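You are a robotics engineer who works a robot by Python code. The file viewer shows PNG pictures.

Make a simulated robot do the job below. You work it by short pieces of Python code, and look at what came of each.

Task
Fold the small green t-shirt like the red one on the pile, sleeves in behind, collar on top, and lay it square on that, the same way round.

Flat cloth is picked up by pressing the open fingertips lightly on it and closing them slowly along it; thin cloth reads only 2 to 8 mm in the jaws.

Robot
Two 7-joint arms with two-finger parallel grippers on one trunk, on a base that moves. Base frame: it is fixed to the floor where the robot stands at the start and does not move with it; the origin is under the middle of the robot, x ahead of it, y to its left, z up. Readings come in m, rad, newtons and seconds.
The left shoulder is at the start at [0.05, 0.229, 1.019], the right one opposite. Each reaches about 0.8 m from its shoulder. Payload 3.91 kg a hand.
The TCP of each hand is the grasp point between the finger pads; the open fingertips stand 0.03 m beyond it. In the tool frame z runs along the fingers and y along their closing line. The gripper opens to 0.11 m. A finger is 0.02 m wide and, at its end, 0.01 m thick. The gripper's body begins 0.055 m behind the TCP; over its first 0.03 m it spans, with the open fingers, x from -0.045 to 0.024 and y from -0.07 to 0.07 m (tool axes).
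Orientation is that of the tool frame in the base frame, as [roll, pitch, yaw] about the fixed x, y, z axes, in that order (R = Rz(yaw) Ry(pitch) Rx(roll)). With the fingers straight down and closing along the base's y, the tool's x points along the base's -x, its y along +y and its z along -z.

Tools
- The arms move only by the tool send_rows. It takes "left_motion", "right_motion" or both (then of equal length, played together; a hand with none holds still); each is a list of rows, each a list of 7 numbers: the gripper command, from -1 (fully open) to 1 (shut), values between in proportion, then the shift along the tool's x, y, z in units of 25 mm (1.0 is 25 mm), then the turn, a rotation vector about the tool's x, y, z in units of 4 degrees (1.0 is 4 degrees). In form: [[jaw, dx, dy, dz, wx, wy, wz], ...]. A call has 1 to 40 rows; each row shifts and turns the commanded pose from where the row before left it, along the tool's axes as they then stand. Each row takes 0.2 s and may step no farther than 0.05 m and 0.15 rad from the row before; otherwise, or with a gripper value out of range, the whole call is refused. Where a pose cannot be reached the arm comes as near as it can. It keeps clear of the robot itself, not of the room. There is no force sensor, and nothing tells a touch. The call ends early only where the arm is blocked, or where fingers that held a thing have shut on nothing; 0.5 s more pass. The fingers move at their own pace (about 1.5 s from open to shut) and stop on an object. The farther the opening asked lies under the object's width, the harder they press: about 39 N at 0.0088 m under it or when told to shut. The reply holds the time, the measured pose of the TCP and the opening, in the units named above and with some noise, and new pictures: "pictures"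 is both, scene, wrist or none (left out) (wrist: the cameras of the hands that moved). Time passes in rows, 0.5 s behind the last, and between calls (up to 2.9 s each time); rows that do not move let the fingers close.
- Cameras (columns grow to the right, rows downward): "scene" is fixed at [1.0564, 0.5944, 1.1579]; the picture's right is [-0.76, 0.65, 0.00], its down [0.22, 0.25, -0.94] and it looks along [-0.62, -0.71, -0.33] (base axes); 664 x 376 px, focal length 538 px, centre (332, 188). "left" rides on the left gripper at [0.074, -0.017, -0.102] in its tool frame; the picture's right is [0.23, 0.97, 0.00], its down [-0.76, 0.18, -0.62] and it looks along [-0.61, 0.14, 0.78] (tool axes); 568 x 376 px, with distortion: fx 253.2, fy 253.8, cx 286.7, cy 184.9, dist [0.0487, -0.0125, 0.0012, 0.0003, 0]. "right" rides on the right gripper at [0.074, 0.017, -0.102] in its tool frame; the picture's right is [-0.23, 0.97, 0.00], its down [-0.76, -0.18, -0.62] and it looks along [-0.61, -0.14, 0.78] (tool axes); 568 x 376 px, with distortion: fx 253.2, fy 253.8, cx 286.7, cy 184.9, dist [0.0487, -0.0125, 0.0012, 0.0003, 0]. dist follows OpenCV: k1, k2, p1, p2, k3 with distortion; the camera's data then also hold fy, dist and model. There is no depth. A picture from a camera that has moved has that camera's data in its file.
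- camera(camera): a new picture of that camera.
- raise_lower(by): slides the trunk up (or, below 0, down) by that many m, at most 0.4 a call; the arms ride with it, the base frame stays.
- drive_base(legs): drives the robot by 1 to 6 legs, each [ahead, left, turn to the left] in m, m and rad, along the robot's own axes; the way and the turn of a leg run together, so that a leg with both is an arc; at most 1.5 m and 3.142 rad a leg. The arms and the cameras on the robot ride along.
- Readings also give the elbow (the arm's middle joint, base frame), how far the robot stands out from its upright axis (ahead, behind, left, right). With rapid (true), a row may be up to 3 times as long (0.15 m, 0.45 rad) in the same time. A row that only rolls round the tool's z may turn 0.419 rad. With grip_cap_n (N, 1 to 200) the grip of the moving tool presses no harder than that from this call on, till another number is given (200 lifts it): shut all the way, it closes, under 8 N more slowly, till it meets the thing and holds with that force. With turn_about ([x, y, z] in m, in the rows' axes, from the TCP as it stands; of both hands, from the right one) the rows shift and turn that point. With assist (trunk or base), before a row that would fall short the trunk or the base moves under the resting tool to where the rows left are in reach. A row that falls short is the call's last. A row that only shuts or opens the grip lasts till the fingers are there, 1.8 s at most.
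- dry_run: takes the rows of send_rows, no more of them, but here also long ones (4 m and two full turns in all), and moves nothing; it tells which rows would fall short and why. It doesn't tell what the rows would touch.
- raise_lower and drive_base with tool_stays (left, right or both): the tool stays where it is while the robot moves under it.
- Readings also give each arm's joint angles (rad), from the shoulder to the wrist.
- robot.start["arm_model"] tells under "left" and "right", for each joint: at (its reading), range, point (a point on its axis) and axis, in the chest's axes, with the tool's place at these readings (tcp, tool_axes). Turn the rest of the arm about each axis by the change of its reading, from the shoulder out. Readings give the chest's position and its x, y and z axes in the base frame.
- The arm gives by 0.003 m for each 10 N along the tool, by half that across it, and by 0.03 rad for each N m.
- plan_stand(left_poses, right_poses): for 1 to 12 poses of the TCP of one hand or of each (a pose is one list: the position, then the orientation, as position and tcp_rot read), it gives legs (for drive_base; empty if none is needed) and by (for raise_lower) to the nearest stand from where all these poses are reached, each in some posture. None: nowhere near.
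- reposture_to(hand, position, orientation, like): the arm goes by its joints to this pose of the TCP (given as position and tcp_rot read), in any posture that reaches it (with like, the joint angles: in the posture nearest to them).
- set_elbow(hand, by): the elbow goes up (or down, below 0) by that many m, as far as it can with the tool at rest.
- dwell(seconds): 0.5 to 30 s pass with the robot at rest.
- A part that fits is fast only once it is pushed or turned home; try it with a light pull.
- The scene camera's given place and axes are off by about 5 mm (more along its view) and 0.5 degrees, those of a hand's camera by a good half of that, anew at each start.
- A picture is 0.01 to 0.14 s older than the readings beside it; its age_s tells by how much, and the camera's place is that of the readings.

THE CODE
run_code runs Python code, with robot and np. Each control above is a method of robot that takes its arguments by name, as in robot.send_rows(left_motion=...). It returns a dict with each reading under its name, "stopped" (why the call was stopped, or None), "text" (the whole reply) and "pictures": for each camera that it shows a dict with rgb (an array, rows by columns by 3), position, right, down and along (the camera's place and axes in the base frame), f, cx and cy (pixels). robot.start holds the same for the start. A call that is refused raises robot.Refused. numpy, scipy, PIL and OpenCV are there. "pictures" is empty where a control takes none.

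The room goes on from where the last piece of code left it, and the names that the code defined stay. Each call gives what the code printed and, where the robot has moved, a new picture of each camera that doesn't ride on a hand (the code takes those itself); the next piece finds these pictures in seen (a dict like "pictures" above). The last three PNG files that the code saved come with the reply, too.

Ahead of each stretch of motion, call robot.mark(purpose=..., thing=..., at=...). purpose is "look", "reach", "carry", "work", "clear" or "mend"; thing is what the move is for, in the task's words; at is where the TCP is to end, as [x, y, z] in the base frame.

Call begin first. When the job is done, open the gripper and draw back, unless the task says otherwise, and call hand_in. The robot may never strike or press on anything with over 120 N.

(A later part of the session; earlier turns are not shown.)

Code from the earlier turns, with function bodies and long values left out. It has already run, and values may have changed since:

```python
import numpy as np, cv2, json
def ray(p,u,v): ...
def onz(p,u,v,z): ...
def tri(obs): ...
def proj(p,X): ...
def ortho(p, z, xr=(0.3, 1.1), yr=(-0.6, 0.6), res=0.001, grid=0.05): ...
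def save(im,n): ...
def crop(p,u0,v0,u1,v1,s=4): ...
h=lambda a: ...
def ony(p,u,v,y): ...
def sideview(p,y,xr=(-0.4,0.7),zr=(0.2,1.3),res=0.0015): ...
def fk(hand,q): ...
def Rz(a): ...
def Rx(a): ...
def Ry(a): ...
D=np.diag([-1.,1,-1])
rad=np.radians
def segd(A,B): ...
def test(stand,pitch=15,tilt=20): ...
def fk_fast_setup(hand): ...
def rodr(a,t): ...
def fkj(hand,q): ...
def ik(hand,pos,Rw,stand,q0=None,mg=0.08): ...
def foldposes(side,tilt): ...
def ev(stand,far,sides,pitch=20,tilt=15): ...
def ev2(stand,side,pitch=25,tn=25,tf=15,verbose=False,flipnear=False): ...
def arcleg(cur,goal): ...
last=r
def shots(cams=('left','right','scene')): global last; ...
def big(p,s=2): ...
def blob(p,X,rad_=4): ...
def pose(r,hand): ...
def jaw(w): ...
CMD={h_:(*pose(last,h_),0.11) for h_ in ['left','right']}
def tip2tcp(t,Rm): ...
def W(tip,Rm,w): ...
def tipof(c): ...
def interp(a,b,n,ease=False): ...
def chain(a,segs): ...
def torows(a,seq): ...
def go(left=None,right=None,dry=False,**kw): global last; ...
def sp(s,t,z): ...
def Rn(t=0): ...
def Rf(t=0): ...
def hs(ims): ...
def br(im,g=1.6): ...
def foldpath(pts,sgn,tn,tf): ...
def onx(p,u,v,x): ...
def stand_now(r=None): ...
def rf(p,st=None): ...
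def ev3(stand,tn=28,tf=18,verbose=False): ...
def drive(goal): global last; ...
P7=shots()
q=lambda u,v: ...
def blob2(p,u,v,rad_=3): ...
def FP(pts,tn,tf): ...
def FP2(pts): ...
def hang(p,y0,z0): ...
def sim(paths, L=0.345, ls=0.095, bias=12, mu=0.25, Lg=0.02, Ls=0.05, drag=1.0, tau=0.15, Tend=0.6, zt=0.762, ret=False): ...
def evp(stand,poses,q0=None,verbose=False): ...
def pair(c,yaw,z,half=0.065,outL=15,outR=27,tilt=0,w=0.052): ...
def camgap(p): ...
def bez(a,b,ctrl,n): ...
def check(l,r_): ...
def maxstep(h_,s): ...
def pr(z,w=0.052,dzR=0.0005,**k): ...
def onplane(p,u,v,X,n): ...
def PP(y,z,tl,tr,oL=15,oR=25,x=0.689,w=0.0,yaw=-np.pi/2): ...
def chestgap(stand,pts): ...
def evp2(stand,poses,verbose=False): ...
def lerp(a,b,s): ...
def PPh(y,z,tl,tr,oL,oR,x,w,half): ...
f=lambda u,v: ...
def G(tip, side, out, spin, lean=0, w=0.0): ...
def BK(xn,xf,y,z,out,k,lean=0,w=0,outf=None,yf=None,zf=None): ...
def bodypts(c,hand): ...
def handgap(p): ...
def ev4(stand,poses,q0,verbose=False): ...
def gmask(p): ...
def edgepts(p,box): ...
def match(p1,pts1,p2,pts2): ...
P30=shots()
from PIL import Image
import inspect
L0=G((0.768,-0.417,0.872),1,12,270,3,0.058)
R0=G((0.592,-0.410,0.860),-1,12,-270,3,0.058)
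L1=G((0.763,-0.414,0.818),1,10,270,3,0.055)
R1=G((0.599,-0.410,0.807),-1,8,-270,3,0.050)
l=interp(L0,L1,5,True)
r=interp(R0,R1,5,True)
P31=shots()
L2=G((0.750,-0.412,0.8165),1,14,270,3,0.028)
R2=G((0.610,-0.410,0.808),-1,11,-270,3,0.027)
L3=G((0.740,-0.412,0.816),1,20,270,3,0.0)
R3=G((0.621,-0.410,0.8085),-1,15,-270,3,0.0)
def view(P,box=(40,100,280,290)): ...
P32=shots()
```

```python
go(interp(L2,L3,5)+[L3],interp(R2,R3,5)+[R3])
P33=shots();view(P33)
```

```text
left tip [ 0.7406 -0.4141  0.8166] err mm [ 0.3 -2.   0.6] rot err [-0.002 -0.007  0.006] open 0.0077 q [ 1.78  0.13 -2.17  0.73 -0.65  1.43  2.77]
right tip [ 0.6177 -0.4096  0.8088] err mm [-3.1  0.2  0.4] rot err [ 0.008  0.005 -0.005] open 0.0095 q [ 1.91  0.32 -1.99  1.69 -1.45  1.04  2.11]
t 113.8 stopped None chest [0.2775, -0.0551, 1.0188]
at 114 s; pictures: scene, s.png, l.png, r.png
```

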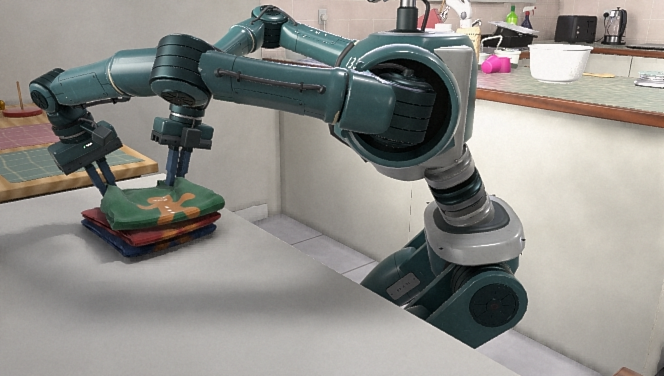

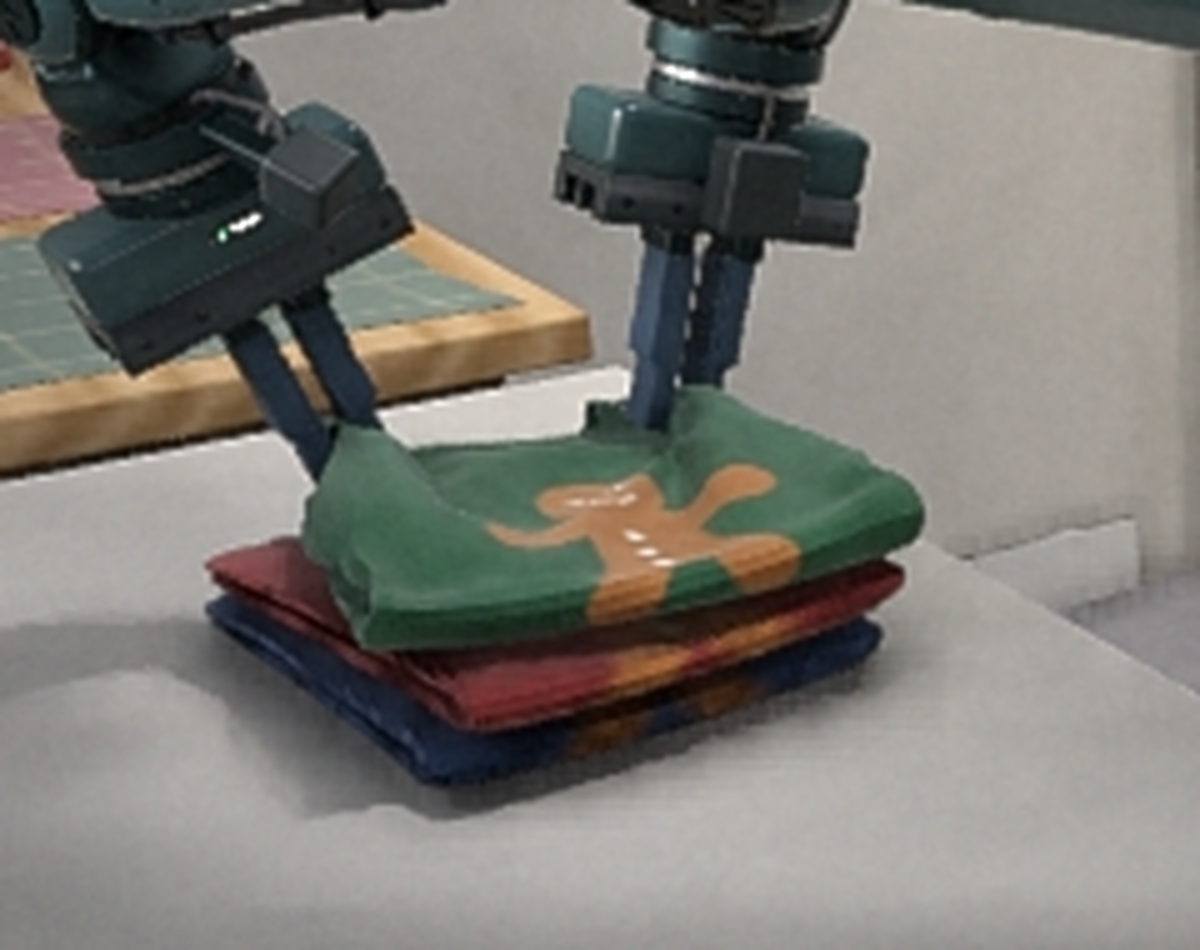

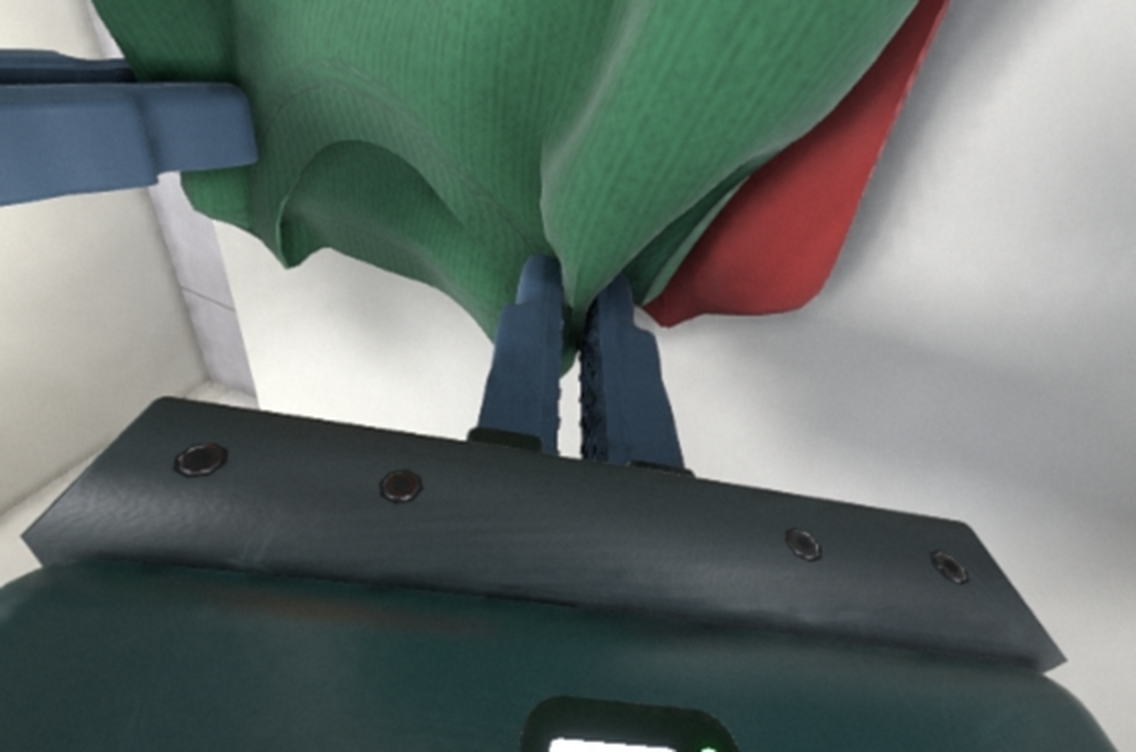

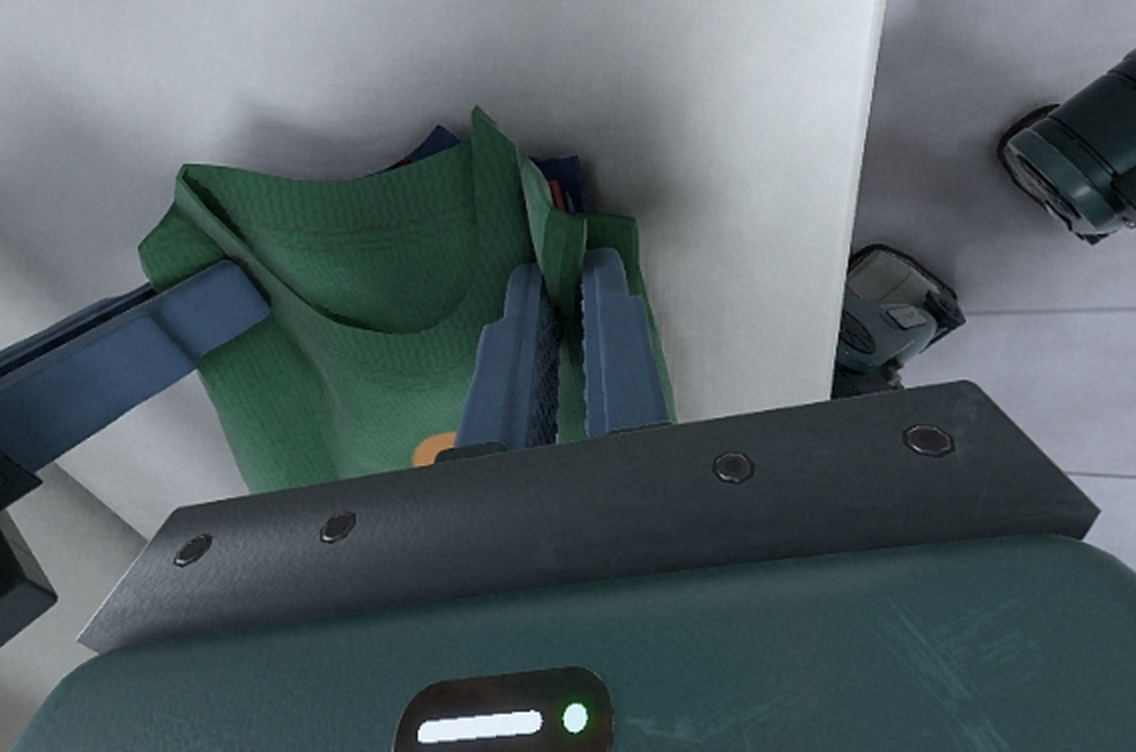

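```python
r_=robot.camera(camera='scene')
print({k:v for k,v in r_.items() if 'open' in k})
P34=shots()
a=crop(P32['scene'],70,170,250,280,6);b=crop(P34['scene'],70,170,250,280,6)
print(type(a))
save(a,'a.png');save(b,'b.png')
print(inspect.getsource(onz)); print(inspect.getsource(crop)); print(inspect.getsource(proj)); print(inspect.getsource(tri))
```

```text
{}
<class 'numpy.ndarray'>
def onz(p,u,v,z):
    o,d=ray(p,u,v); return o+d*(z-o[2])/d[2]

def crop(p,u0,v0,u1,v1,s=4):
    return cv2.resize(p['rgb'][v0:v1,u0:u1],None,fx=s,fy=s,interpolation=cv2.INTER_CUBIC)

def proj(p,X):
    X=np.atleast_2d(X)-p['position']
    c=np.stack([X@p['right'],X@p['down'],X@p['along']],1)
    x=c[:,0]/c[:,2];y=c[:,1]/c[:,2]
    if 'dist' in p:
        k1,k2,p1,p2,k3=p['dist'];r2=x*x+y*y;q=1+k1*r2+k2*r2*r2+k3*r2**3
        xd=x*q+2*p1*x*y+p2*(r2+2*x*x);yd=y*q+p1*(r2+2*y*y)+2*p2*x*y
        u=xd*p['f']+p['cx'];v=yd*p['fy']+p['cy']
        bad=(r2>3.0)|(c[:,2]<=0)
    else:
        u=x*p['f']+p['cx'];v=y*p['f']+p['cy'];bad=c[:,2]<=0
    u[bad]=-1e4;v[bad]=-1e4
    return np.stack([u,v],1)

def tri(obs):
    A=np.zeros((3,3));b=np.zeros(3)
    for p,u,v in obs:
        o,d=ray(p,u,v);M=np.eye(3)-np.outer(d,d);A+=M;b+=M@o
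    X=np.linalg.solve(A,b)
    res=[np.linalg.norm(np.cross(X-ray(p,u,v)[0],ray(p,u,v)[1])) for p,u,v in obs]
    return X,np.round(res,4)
at 115 s; pictures: a.png, b.png
```

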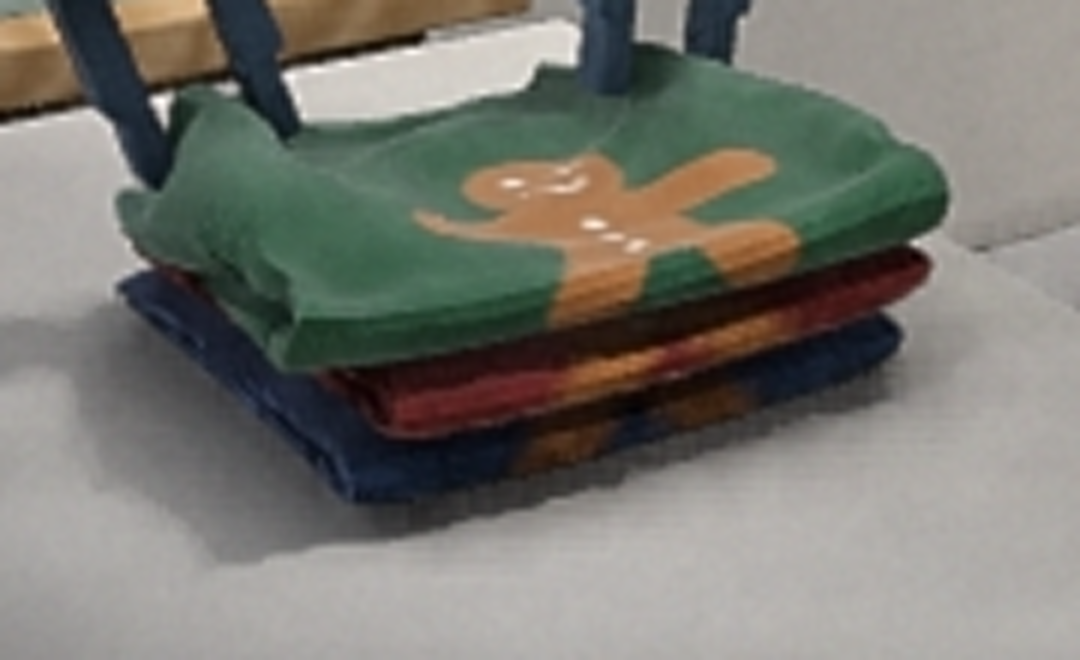

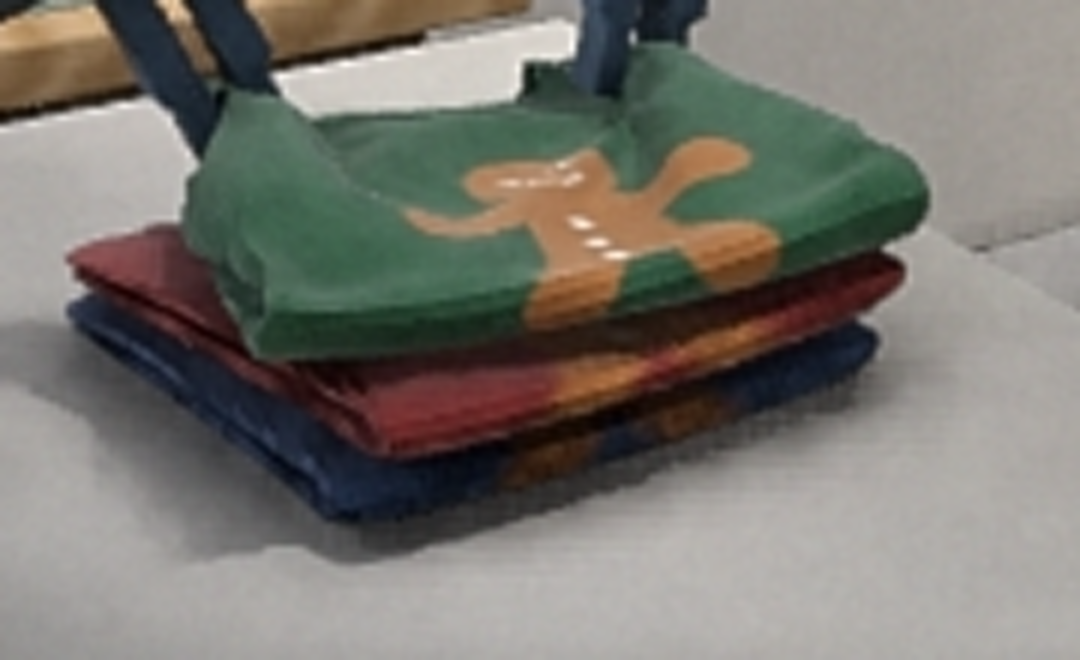

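```python
def sc(u,v): return (70+(u+0.5)/6-0.5,170+(v+0.5)/6-0.5)
S=P34['scene']
for nm,z,a,b in [('blue far-fold',0.762,(355,503),(335,520)),('blue near-fold',0.769,(900,340),(878,345)),('blue far-collar',0.769,(118,290),(68,315)),('red far-fold',0.780,(395,432),(385,455)),('red near-fold',0.786,(930,265),(905,268))]:
    A=onz(S,*sc(*a),z);B=onz(S,*sc(*b),z);print(nm,A.round(3),B.round(3),(B-A).round(3))
print('red far collar',onz(S,*sc(68,260),0.786).round(3))
print('tri red far collar',tri([(S,*sc(68,260)),(P34['left'],810/2,305/2)]))
for z in (0.786,0.79):
    print([onz(P34['left'],u/2,v/2,z).round(3) for u,v in [(667,327),(810,305),(828,275),(948,0)]])
print('blue near collar before/after',onz(P32['right'],594/2,156/2,0.77).round(3),onz(P34['right'],577/2,156/2,0.77).round(3))
print('blue neck far before',onz(P32['right'],213/2,162/2,0.77).round(3),'after neck?',onz(P34['right'],439/2,125/2,0.77).round(3))
o=ortho(P7['right'],0.79,(0.52,0.88),(-0.54,-0.16),0.0005,0.05);save(o,'a.png')
save(br(crop(P34['right'],150,40,360,220,5)),'b.png')
save(br(crop(P34['left'],180,60,440,220,4),1.2),'c.png')
```

```text
blue far-fold [ 0.786 -0.235  0.762] [ 0.794 -0.228  0.762] [0.008 0.007 0.   ]
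blue near-fold [ 0.623 -0.222  0.769] [ 0.63  -0.223  0.769] [ 0.007 -0.001  0.   ]
blue far-collar [ 0.789 -0.418  0.769] [ 0.808 -0.407  0.769] [0.018 0.011 0.   ]
red far-fold [ 0.773 -0.233  0.78 ] [ 0.781 -0.221  0.78 ] [0.008 0.013 0.   ]
red near-fold [ 0.605 -0.232  0.786] [ 0.612 -0.235  0.786] [ 0.007 -0.003  0.   ]
red far collar [ 0.805 -0.409  0.786]
tri red far collar (array([ 0.80742187, -0.40429965,  0.78863622]), array([0.0016, 0.0016]))
[array([ 0.771, -0.433,  0.786]), array([ 0.81 , -0.406,  0.786]), array([ 0.809, -0.396,  0.786]), array([ 0.799, -0.331,  0.786])]
[array([ 0.771, -0.431,  0.79 ]), array([ 0.809, -0.405,  0.79 ]), array([ 0.808, -0.394,  0.79 ]), array([ 0.798, -0.331,  0.79 ])]
blue near collar before/after [ 0.602 -0.436  0.77 ] [ 0.621 -0.437  0.77 ]
blue neck far before [ 0.744 -0.458  0.77 ] after neck? [ 0.666 -0.454  0.77 ]
at 115 s; pictures: a.png, b.png, c.png
```

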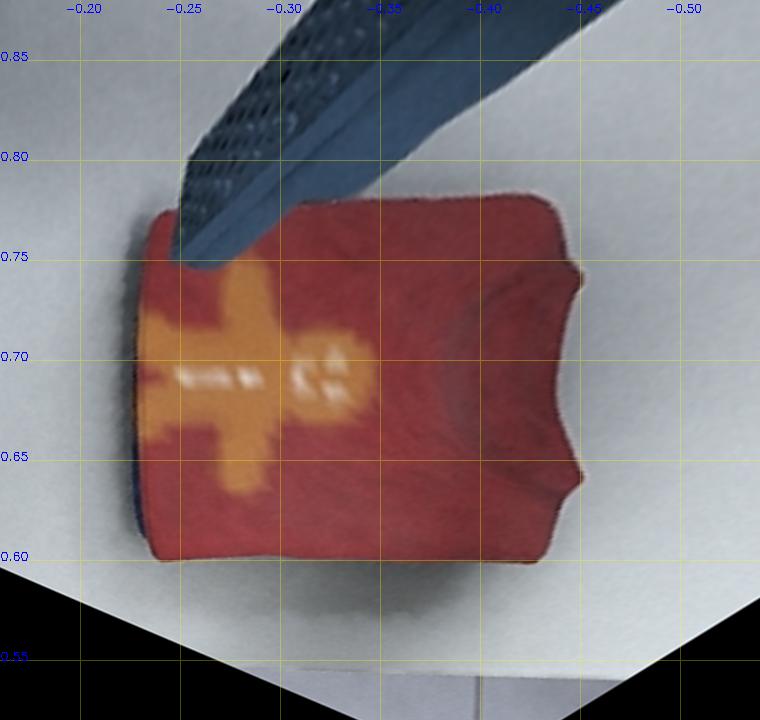

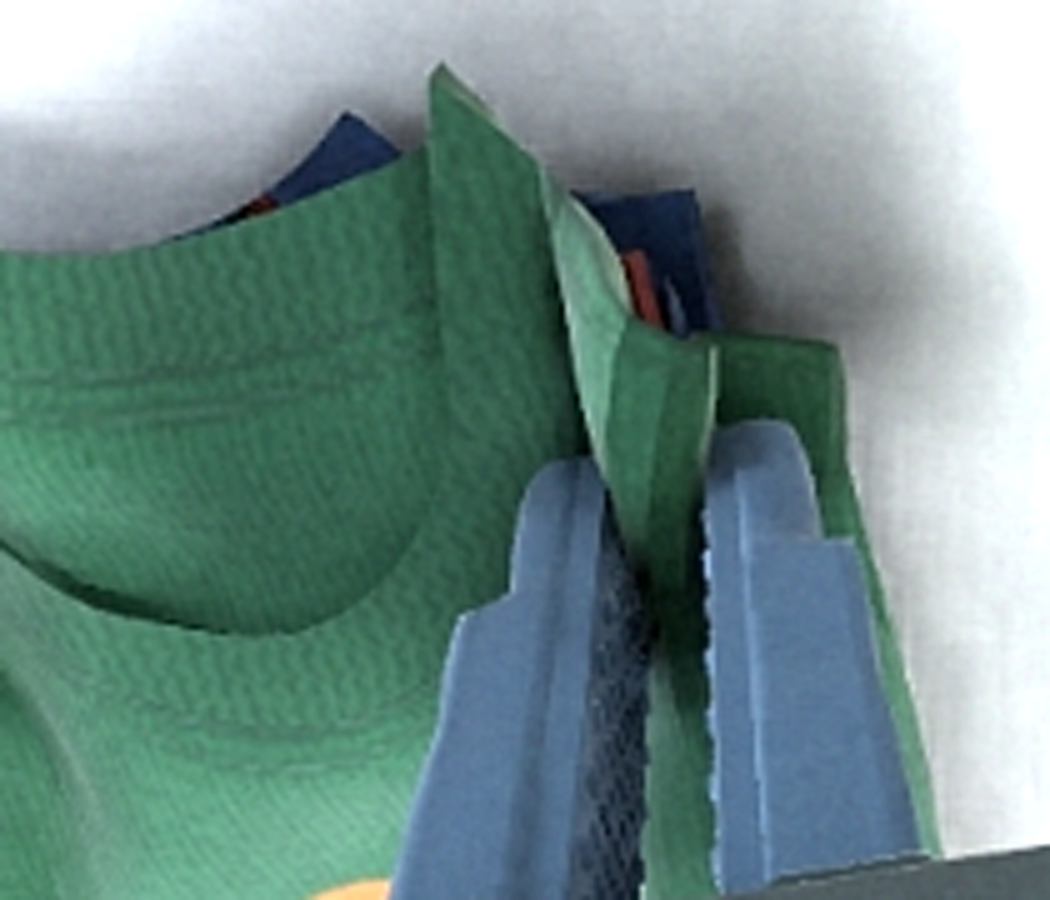

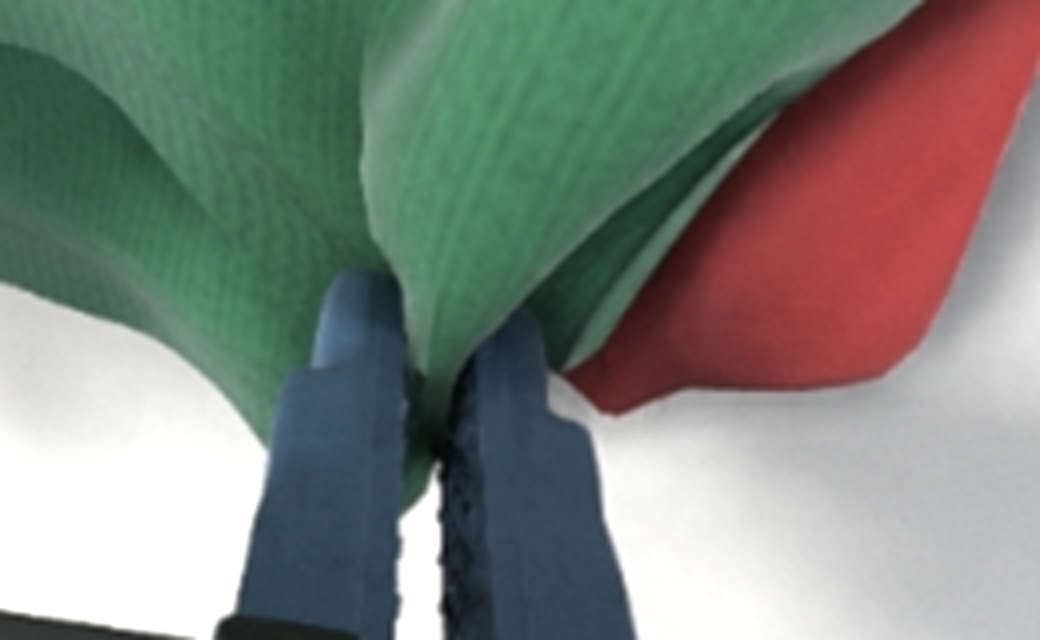

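```python
print(r_['text'][:1500])
print(last['text'][:1500])
```

```text
taken
t: 113.8
left_position: [0.7506, -0.4125, 0.8448]
left_tcp_rot: [-2.8, 0.054, 1.576]
left_opening: 0.0077
left_joint angles: [1.784, 0.129, -2.175, 0.731, -0.646, 1.433, 2.766]
left_elbow: [0.708, -0.126, 1.0731]
right_position: [0.6101, -0.4083, 0.8378]
right_tcp_rot: [-2.885, -0.044, -1.576]
right_opening: 0.0095
right_joint angles: [1.911, 0.323, -1.986, 1.688, -1.447, 1.044, 2.11]
right_elbow: [0.298, -0.512, 1.1109]
left joints allow a turn about the tool's z of: [5.76, -0.349]
right joints allow a turn about the tool's z of: [0.873, -5.061]
trunk travel left (down, up): [-0.239, 0.264]
robot x, y, heading: [0.2783, -0.0528, -0.78]
stands out: [0.68, 0.3, 0.32, 0.38]
chest position: [0.2775, -0.0551, 1.0188]
chest axes: [[0.7101, -0.7041, 0.0003], [0.7041, 0.7101, 0.0], [-0.0003, 0.0002, 1.0]]
at 115 s; pictures: none, as the robot has not moved
```

```python
L4=G((0.742,-0.402,0.866),1,21,270,3,0.0); R4=G((0.622,-0.400,0.862),-1,16,-270,3,0.0)
L3u=G((0.740,-0.412,0.826),1,20,270,3,0.0); R3u=G((0.621,-0.410,0.819),-1,15,-270,3,0.0)
l=chain(L3,[(L3u,1),(L4,3)]); r=chain(R3,[(R3u,1),(R4,3)])
robot.mark(purpose='mend',thing='green t-shirt',at=[float(v) for v in L4[0]])
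go(l,r)
P35=shots();view(P35)
```

```text
left tip [ 0.742  -0.4038  0.8668] err mm [-0.3 -1.7  0.8] rot err [-0.004 -0.007  0.006] open 0.0073 q [ 1.87  0.17 -2.15  0.77 -0.63  1.51  2.79]
right tip [ 0.6203 -0.3998  0.8619] err mm [-1.6  0.1 -0.1] rot err [ 0.005  0.002 -0.005] open 0.0095 q [ 1.99  0.33 -1.91  1.7  -1.38  1.12  2.1 ]
t 116.6 stopped None chest [0.2777, -0.0552, 1.0188]
at 117 s; pictures: scene, s.png, l.png, r.png
```

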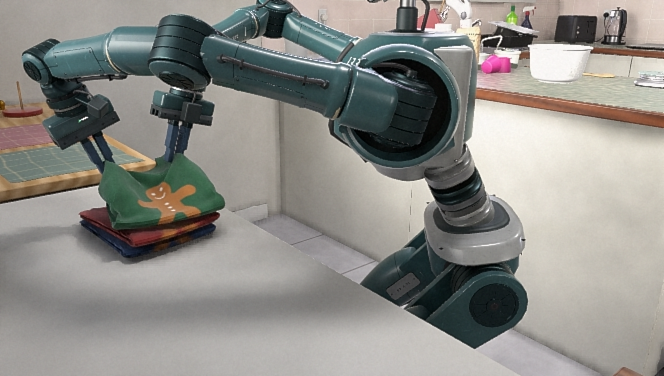

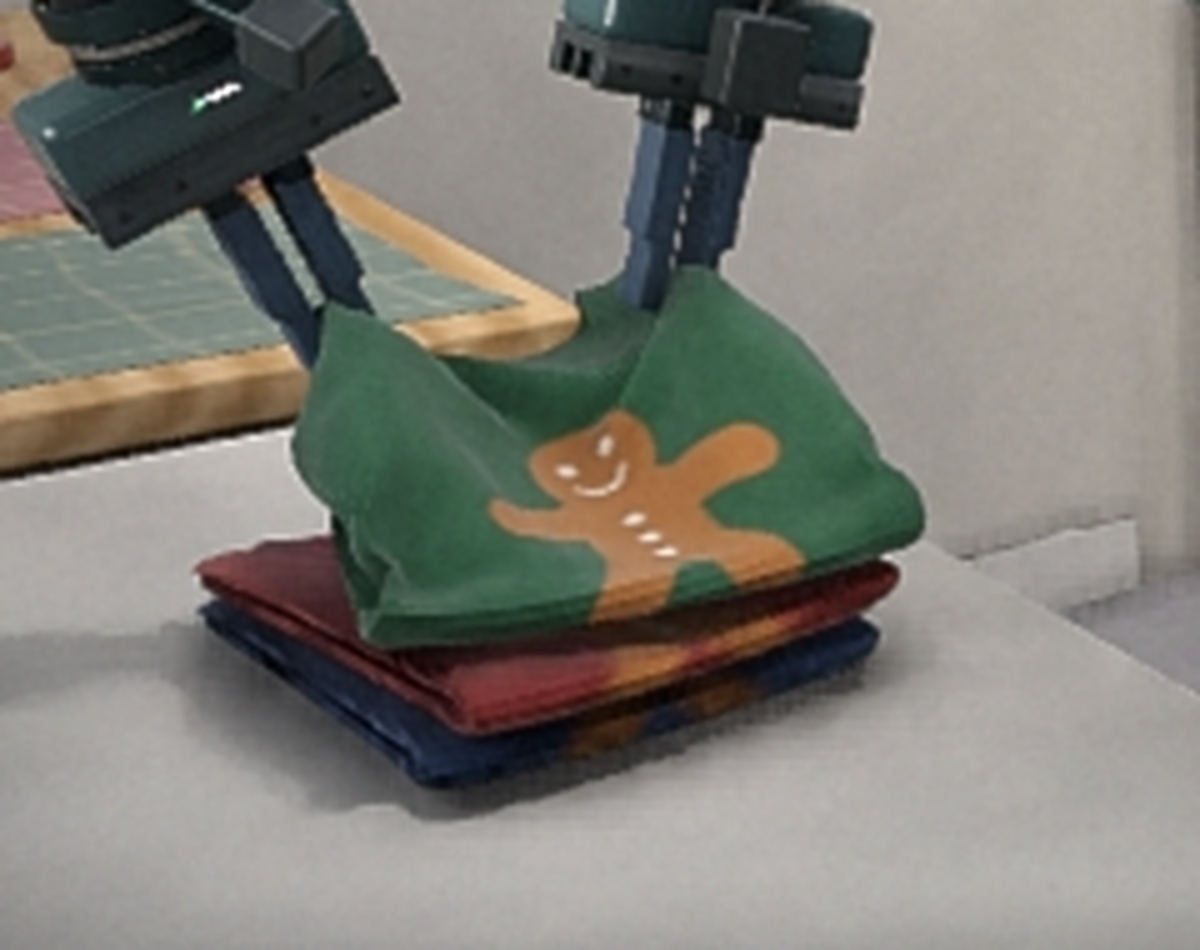

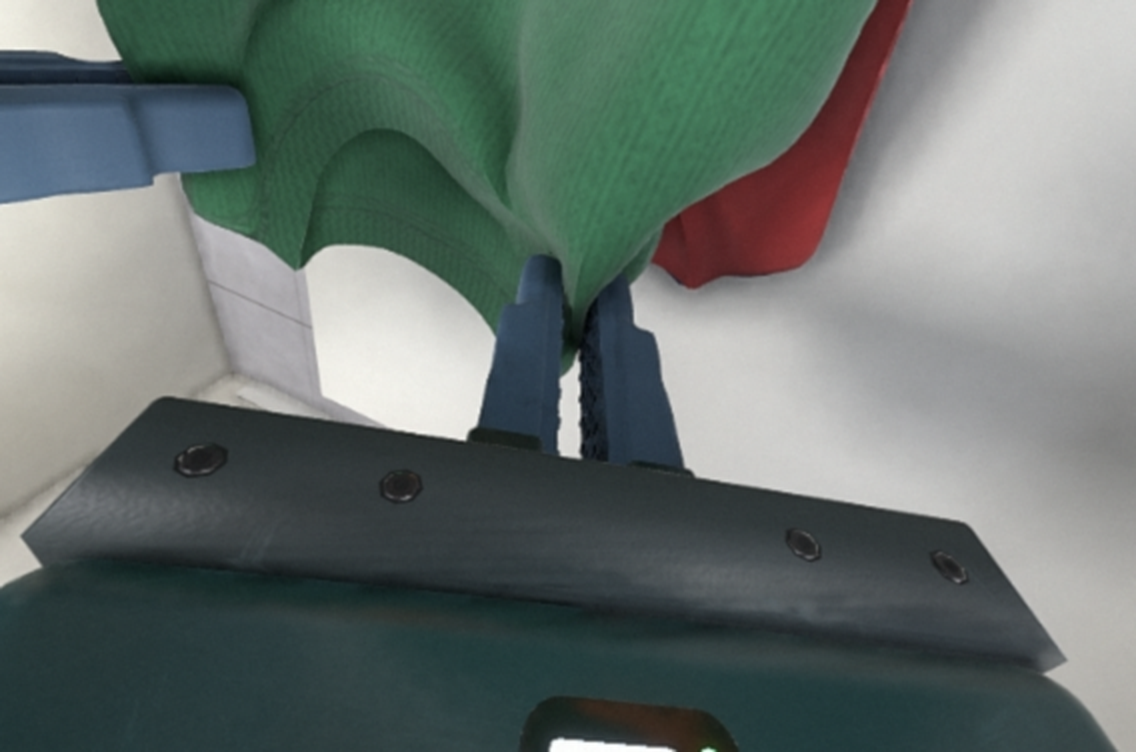

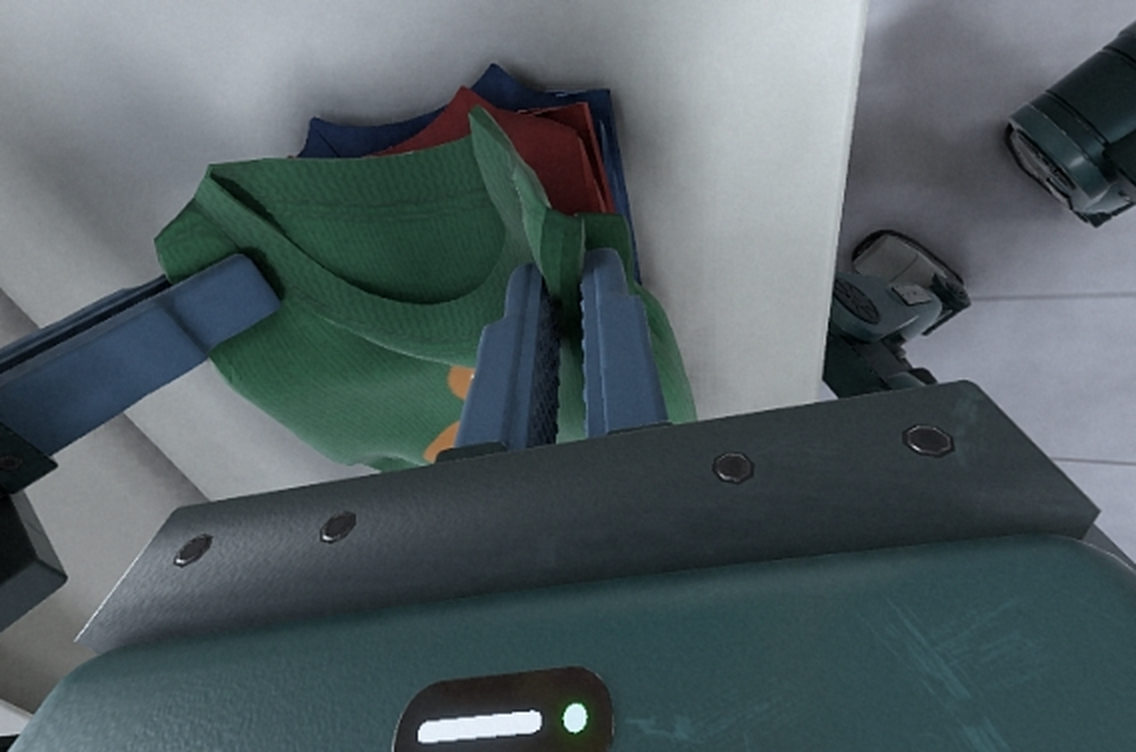

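```python
Pr,Pl,Ps=P35['right'],P35['left'],P35['scene']
def s5(u,v): return (40+(u+0.5)/5-0.5,100+(v+0.5)/5-0.5)
z=0.789
print('red near neck',onz(Pr,462/2,88/2,z).round(3),'near corner',onz(Pr,588/2,103/2,z).round(3),'near side',onz(Pr,612/2,210/2,z).round(3))
print('red far neck',onz(Pl,692/2,289/2,z).round(3),'far corner',onz(Pl,812/2,262/2,z).round(3),'far side',onz(Pl,912/2,0,z).round(3))
print('occl',onz(Pr,560/2,210/2,z).round(3),onz(Pr,380/2,155/2,z).round(3),onz(Pl,660/2,235/2,z).round(3))
print('red fold far',onz(Ps,*s5(470,732),0.780).round(3),'near',onz(Ps,*s5(898,575),0.786).round(3))
for zz in (0.795,0.80,0.805):
  print('green fold far',onz(Ps,*s5(372,645),zz).round(3),'near',onz(Ps,*s5(915,540),zz).round(3),'mid',onz(Ps,*s5(630,622),zz).round(3))
for P_ in (P30,):
  print('before',onz(P_['scene'],*s5(392,662),0.795).round(3),onz(P_['scene'],*s5(930,535),0.795).round(3))
save(crop(Ps,70,140,250,280,6),'a.png')
save(br(crop(Pr,130,20,380,240,4)),'b.png')
save(br(crop(Pl,240,40,470,200,5),1.3),'c.png')
```

```text
red near neck [ 0.677 -0.449  0.789] near corner [ 0.628 -0.436  0.789] near side [ 0.627 -0.396  0.789]
red far neck [ 0.775 -0.43   0.789] far corner [ 0.813 -0.401  0.789] far side [ 0.799 -0.322  0.789]
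occl [ 0.649 -0.399  0.789] [ 0.725 -0.432  0.789] [ 0.754 -0.412  0.789]
red fold far [ 0.782 -0.219  0.78 ] near [ 0.615 -0.235  0.786]
green fold far [ 0.791 -0.275  0.795] near [ 0.604 -0.241  0.795] mid [ 0.717 -0.237  0.795]
green fold far [ 0.795 -0.263  0.8  ] near [ 0.61 -0.23  0.8 ] mid [ 0.722 -0.225  0.8  ]
green fold far [ 0.798 -0.251  0.805] near [ 0.616 -0.218  0.805] mid [ 0.726 -0.214  0.805]
before [ 0.791 -0.256  0.795] [ 0.597 -0.242  0.795]
at 117 s; pictures: a.png, b.png, c.png
```

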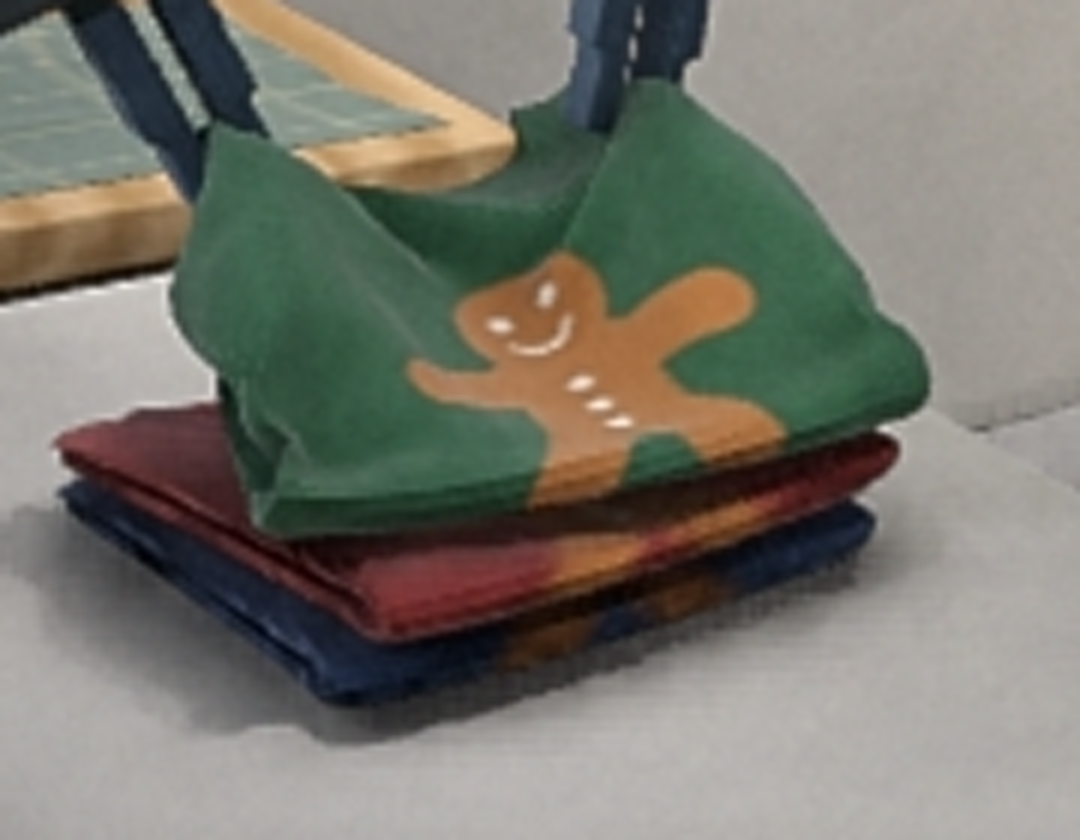

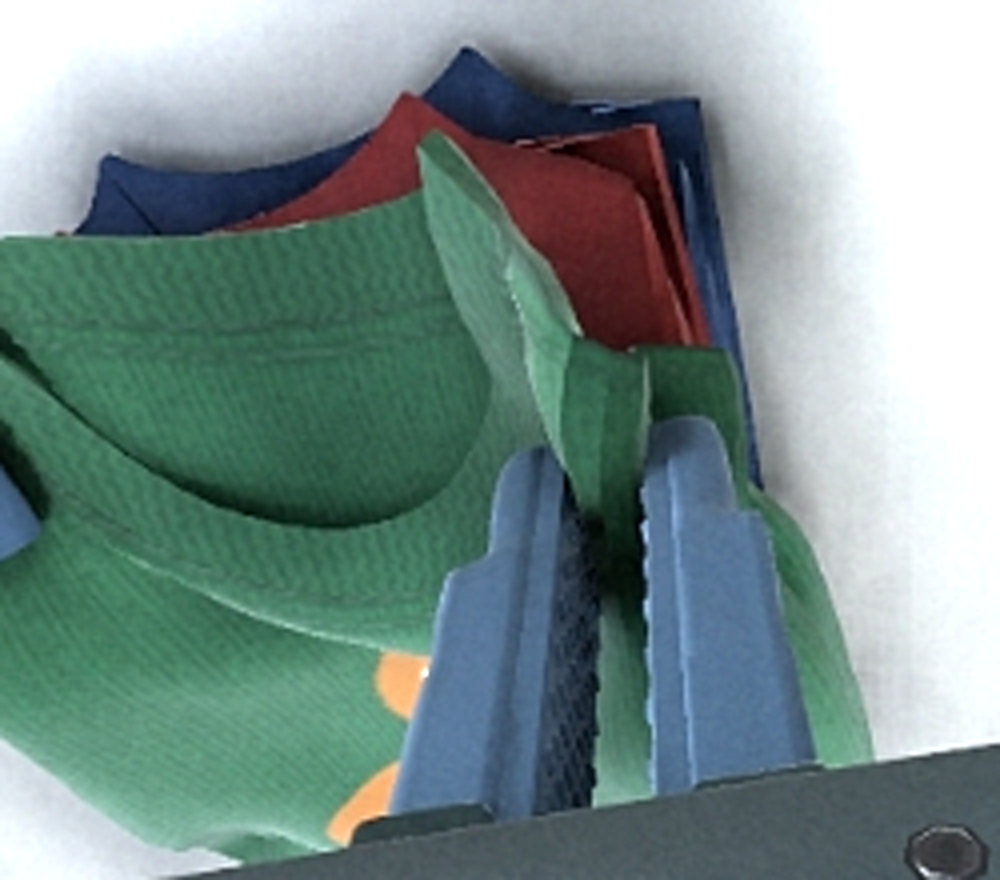

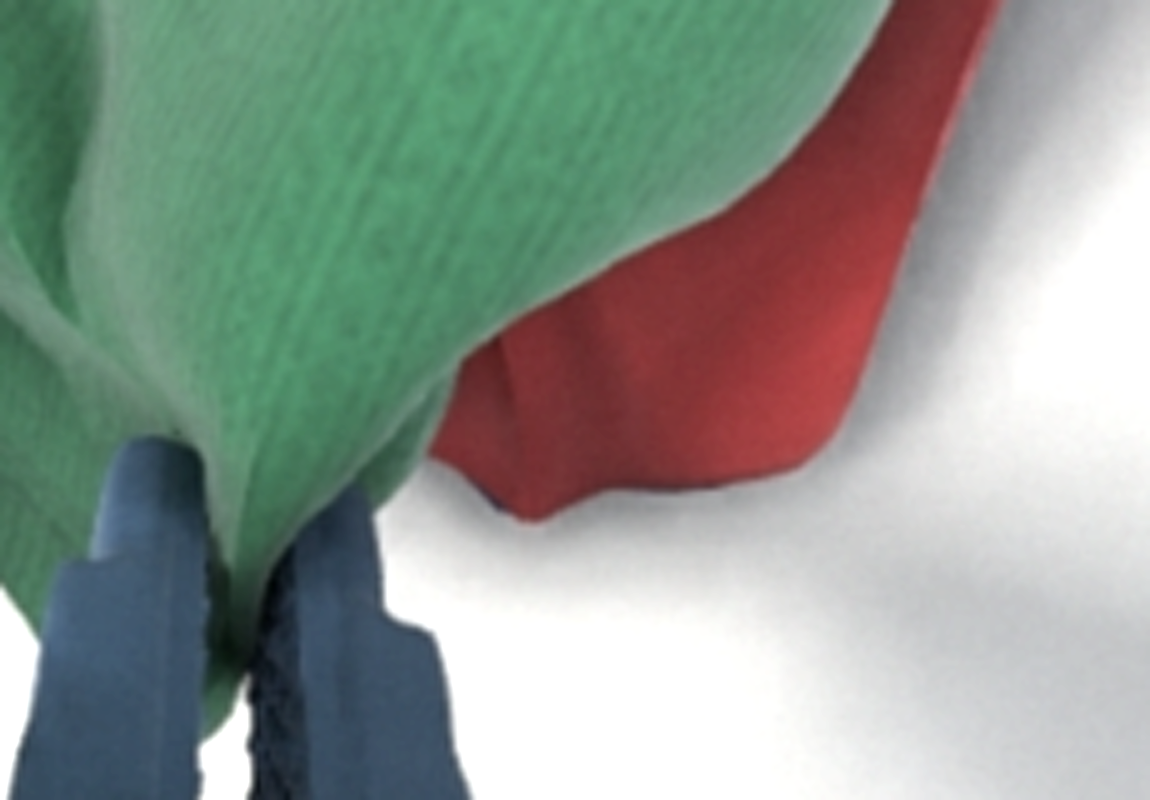

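```python
O=np.array([0.698,-0.227]);TH=8.5
def RF(s,t,z,th=None):
    th=rad(TH if th is None else th)
    p=O+s*np.array([np.sin(th),-np.cos(th)])+t*np.array([np.cos(th),np.sin(th)])
    return np.array([p[0],p[1],z])
def GR(s,t,z,side,out,spin,lean=0,w=0.0):
    Rm=Rz(rad(TH))@Rx(rad(-lean))@Ry(rad(side*out))@Rz(rad(spin))@D
    return W(RF(s,t,z),Rm,w)
def BR(s,z,k,h=0.064,on=18,of=16,lean=0,w=0,dz=0.0,t0=0.0):
    return {'right':GR(s,t0-h,z,-1,on,-270+180*k,lean,w),'left':GR(s,t0+h,z+dz,1,of,270-180*k,lean,w)}
land=BR(0.182,0.819,0,0.064,17,17,3,0,0.005)
print(tipof(land['left']),tipof(land['right']),handgap(land))
l=interp(L4,land['left'],5,True); r=interp(R4,land['right'],5,True)
x=go(l,r,dry=True)
```

```text
[ 0.78819833 -0.39754108  0.824     ] [ 0.6616043  -0.41646069  0.819     ] 0.044162031655693254
every row is in reach
at 117 s; pictures: scene
```

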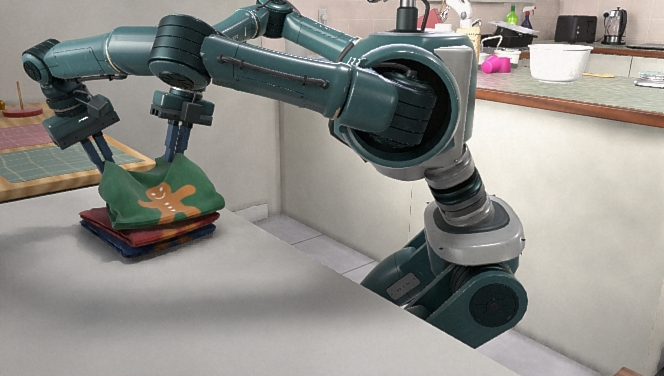

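```python
qq=(np.array(last['left_joint angles']),np.array(last['right_joint angles']))
st=stand_now();print(st)
book=[land,BR(0.125,0.935,0.2,0.064,20,22,3),BR(0.07,0.97,0.33,0.064,20,22,2),BR(0.005,0.985,0.5,0.064,19,22,0),BR(-0.065,0.965,0.67,0.064,18,22,-3),BR(-0.11,0.93,0.8,0.064,18,22,-5),BR(-0.165,0.82,1,0.064,17,24,-10)]
print(ev4(st,book,qq,True))
```

```text
(0.2777, -0.0552, np.float64(-0.7811555074791211), 1.0188)
0.000 0.000 [ 1.8   0.19 -2.2   0.71 -0.67  1.42  2.83] [ 1.85  0.26 -1.92  1.5  -1.4   1.05  1.84] hand gap 0.044
0.000 0.000 [ 2.01  0.4  -2.08  0.94 -0.67  1.59  2.3 ] [ 2.03  0.26 -1.75  1.59 -1.31  1.2   1.32] hand gap 0.056
0.000 0.000 [ 2.11  0.57 -2.03  1.17 -0.72  1.64  1.98] [ 2.08  0.19 -1.65  1.62 -1.27  1.27  1.03] hand gap 0.082
0.000 0.000 [ 2.16  0.77 -1.95  1.39 -0.78  1.71  1.54] [ 2.09  0.09 -1.56  1.63 -1.24  1.33  0.64] hand gap 0.080
0.000 0.000 [ 2.15  0.98 -1.9   1.62 -0.86  1.77  1.08] [ 2.05 -0.03 -1.5   1.67 -1.28  1.32  0.29] hand gap 0.070
0.000 0.000 [ 2.1   1.14 -1.87  1.77 -0.93  1.79  0.69] [ 2.   -0.12 -1.51  1.71 -1.36  1.26  0.01] hand gap 0.052
0.000 0.000 [ 1.89  1.31 -1.94  1.91 -1.1   1.67 -0.02] [ 1.8  -0.26 -1.68  1.75 -1.57  1.08 -0.43] hand gap 0.057
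(0.0, 0.206, 0.108, 0.142)
at 117 s; pictures: none, as the robot has not moved
```

```python
mid=BR(0.174,0.856,0,0.063,17,18,3,0,0.005,t0=0.001)
l=chain(L4,[(mid['left'],4),(land['left'],3)]); r=chain(R4,[(mid['right'],4),(land['right'],3)])
robot.mark(purpose='mend',thing='green t-shirt',at=[float(v) for v in land['left'][0]])
go(l,r)
P36=shots();view(P36)
```

```text
left tip [ 0.7881 -0.3993  0.8246] err mm [-0.2 -1.6  0.7] rot err [-0.005 -0.003  0.002] open 0.0073 q [ 1.8   0.19 -2.19  0.71 -0.67  1.42  2.83]
right tip [ 0.6595 -0.4165  0.8196] err mm [-2.2 -0.   0.6] rot err [ 0.004 -0.003 -0.008] open 0.0095 q [ 1.85  0.27 -1.92  1.52 -1.41  1.05  1.85]
t 118.6 stopped None chest [0.2776, -0.0552, 1.0189]
at 119 s; pictures: scene, s.png, l.png, r.png
```

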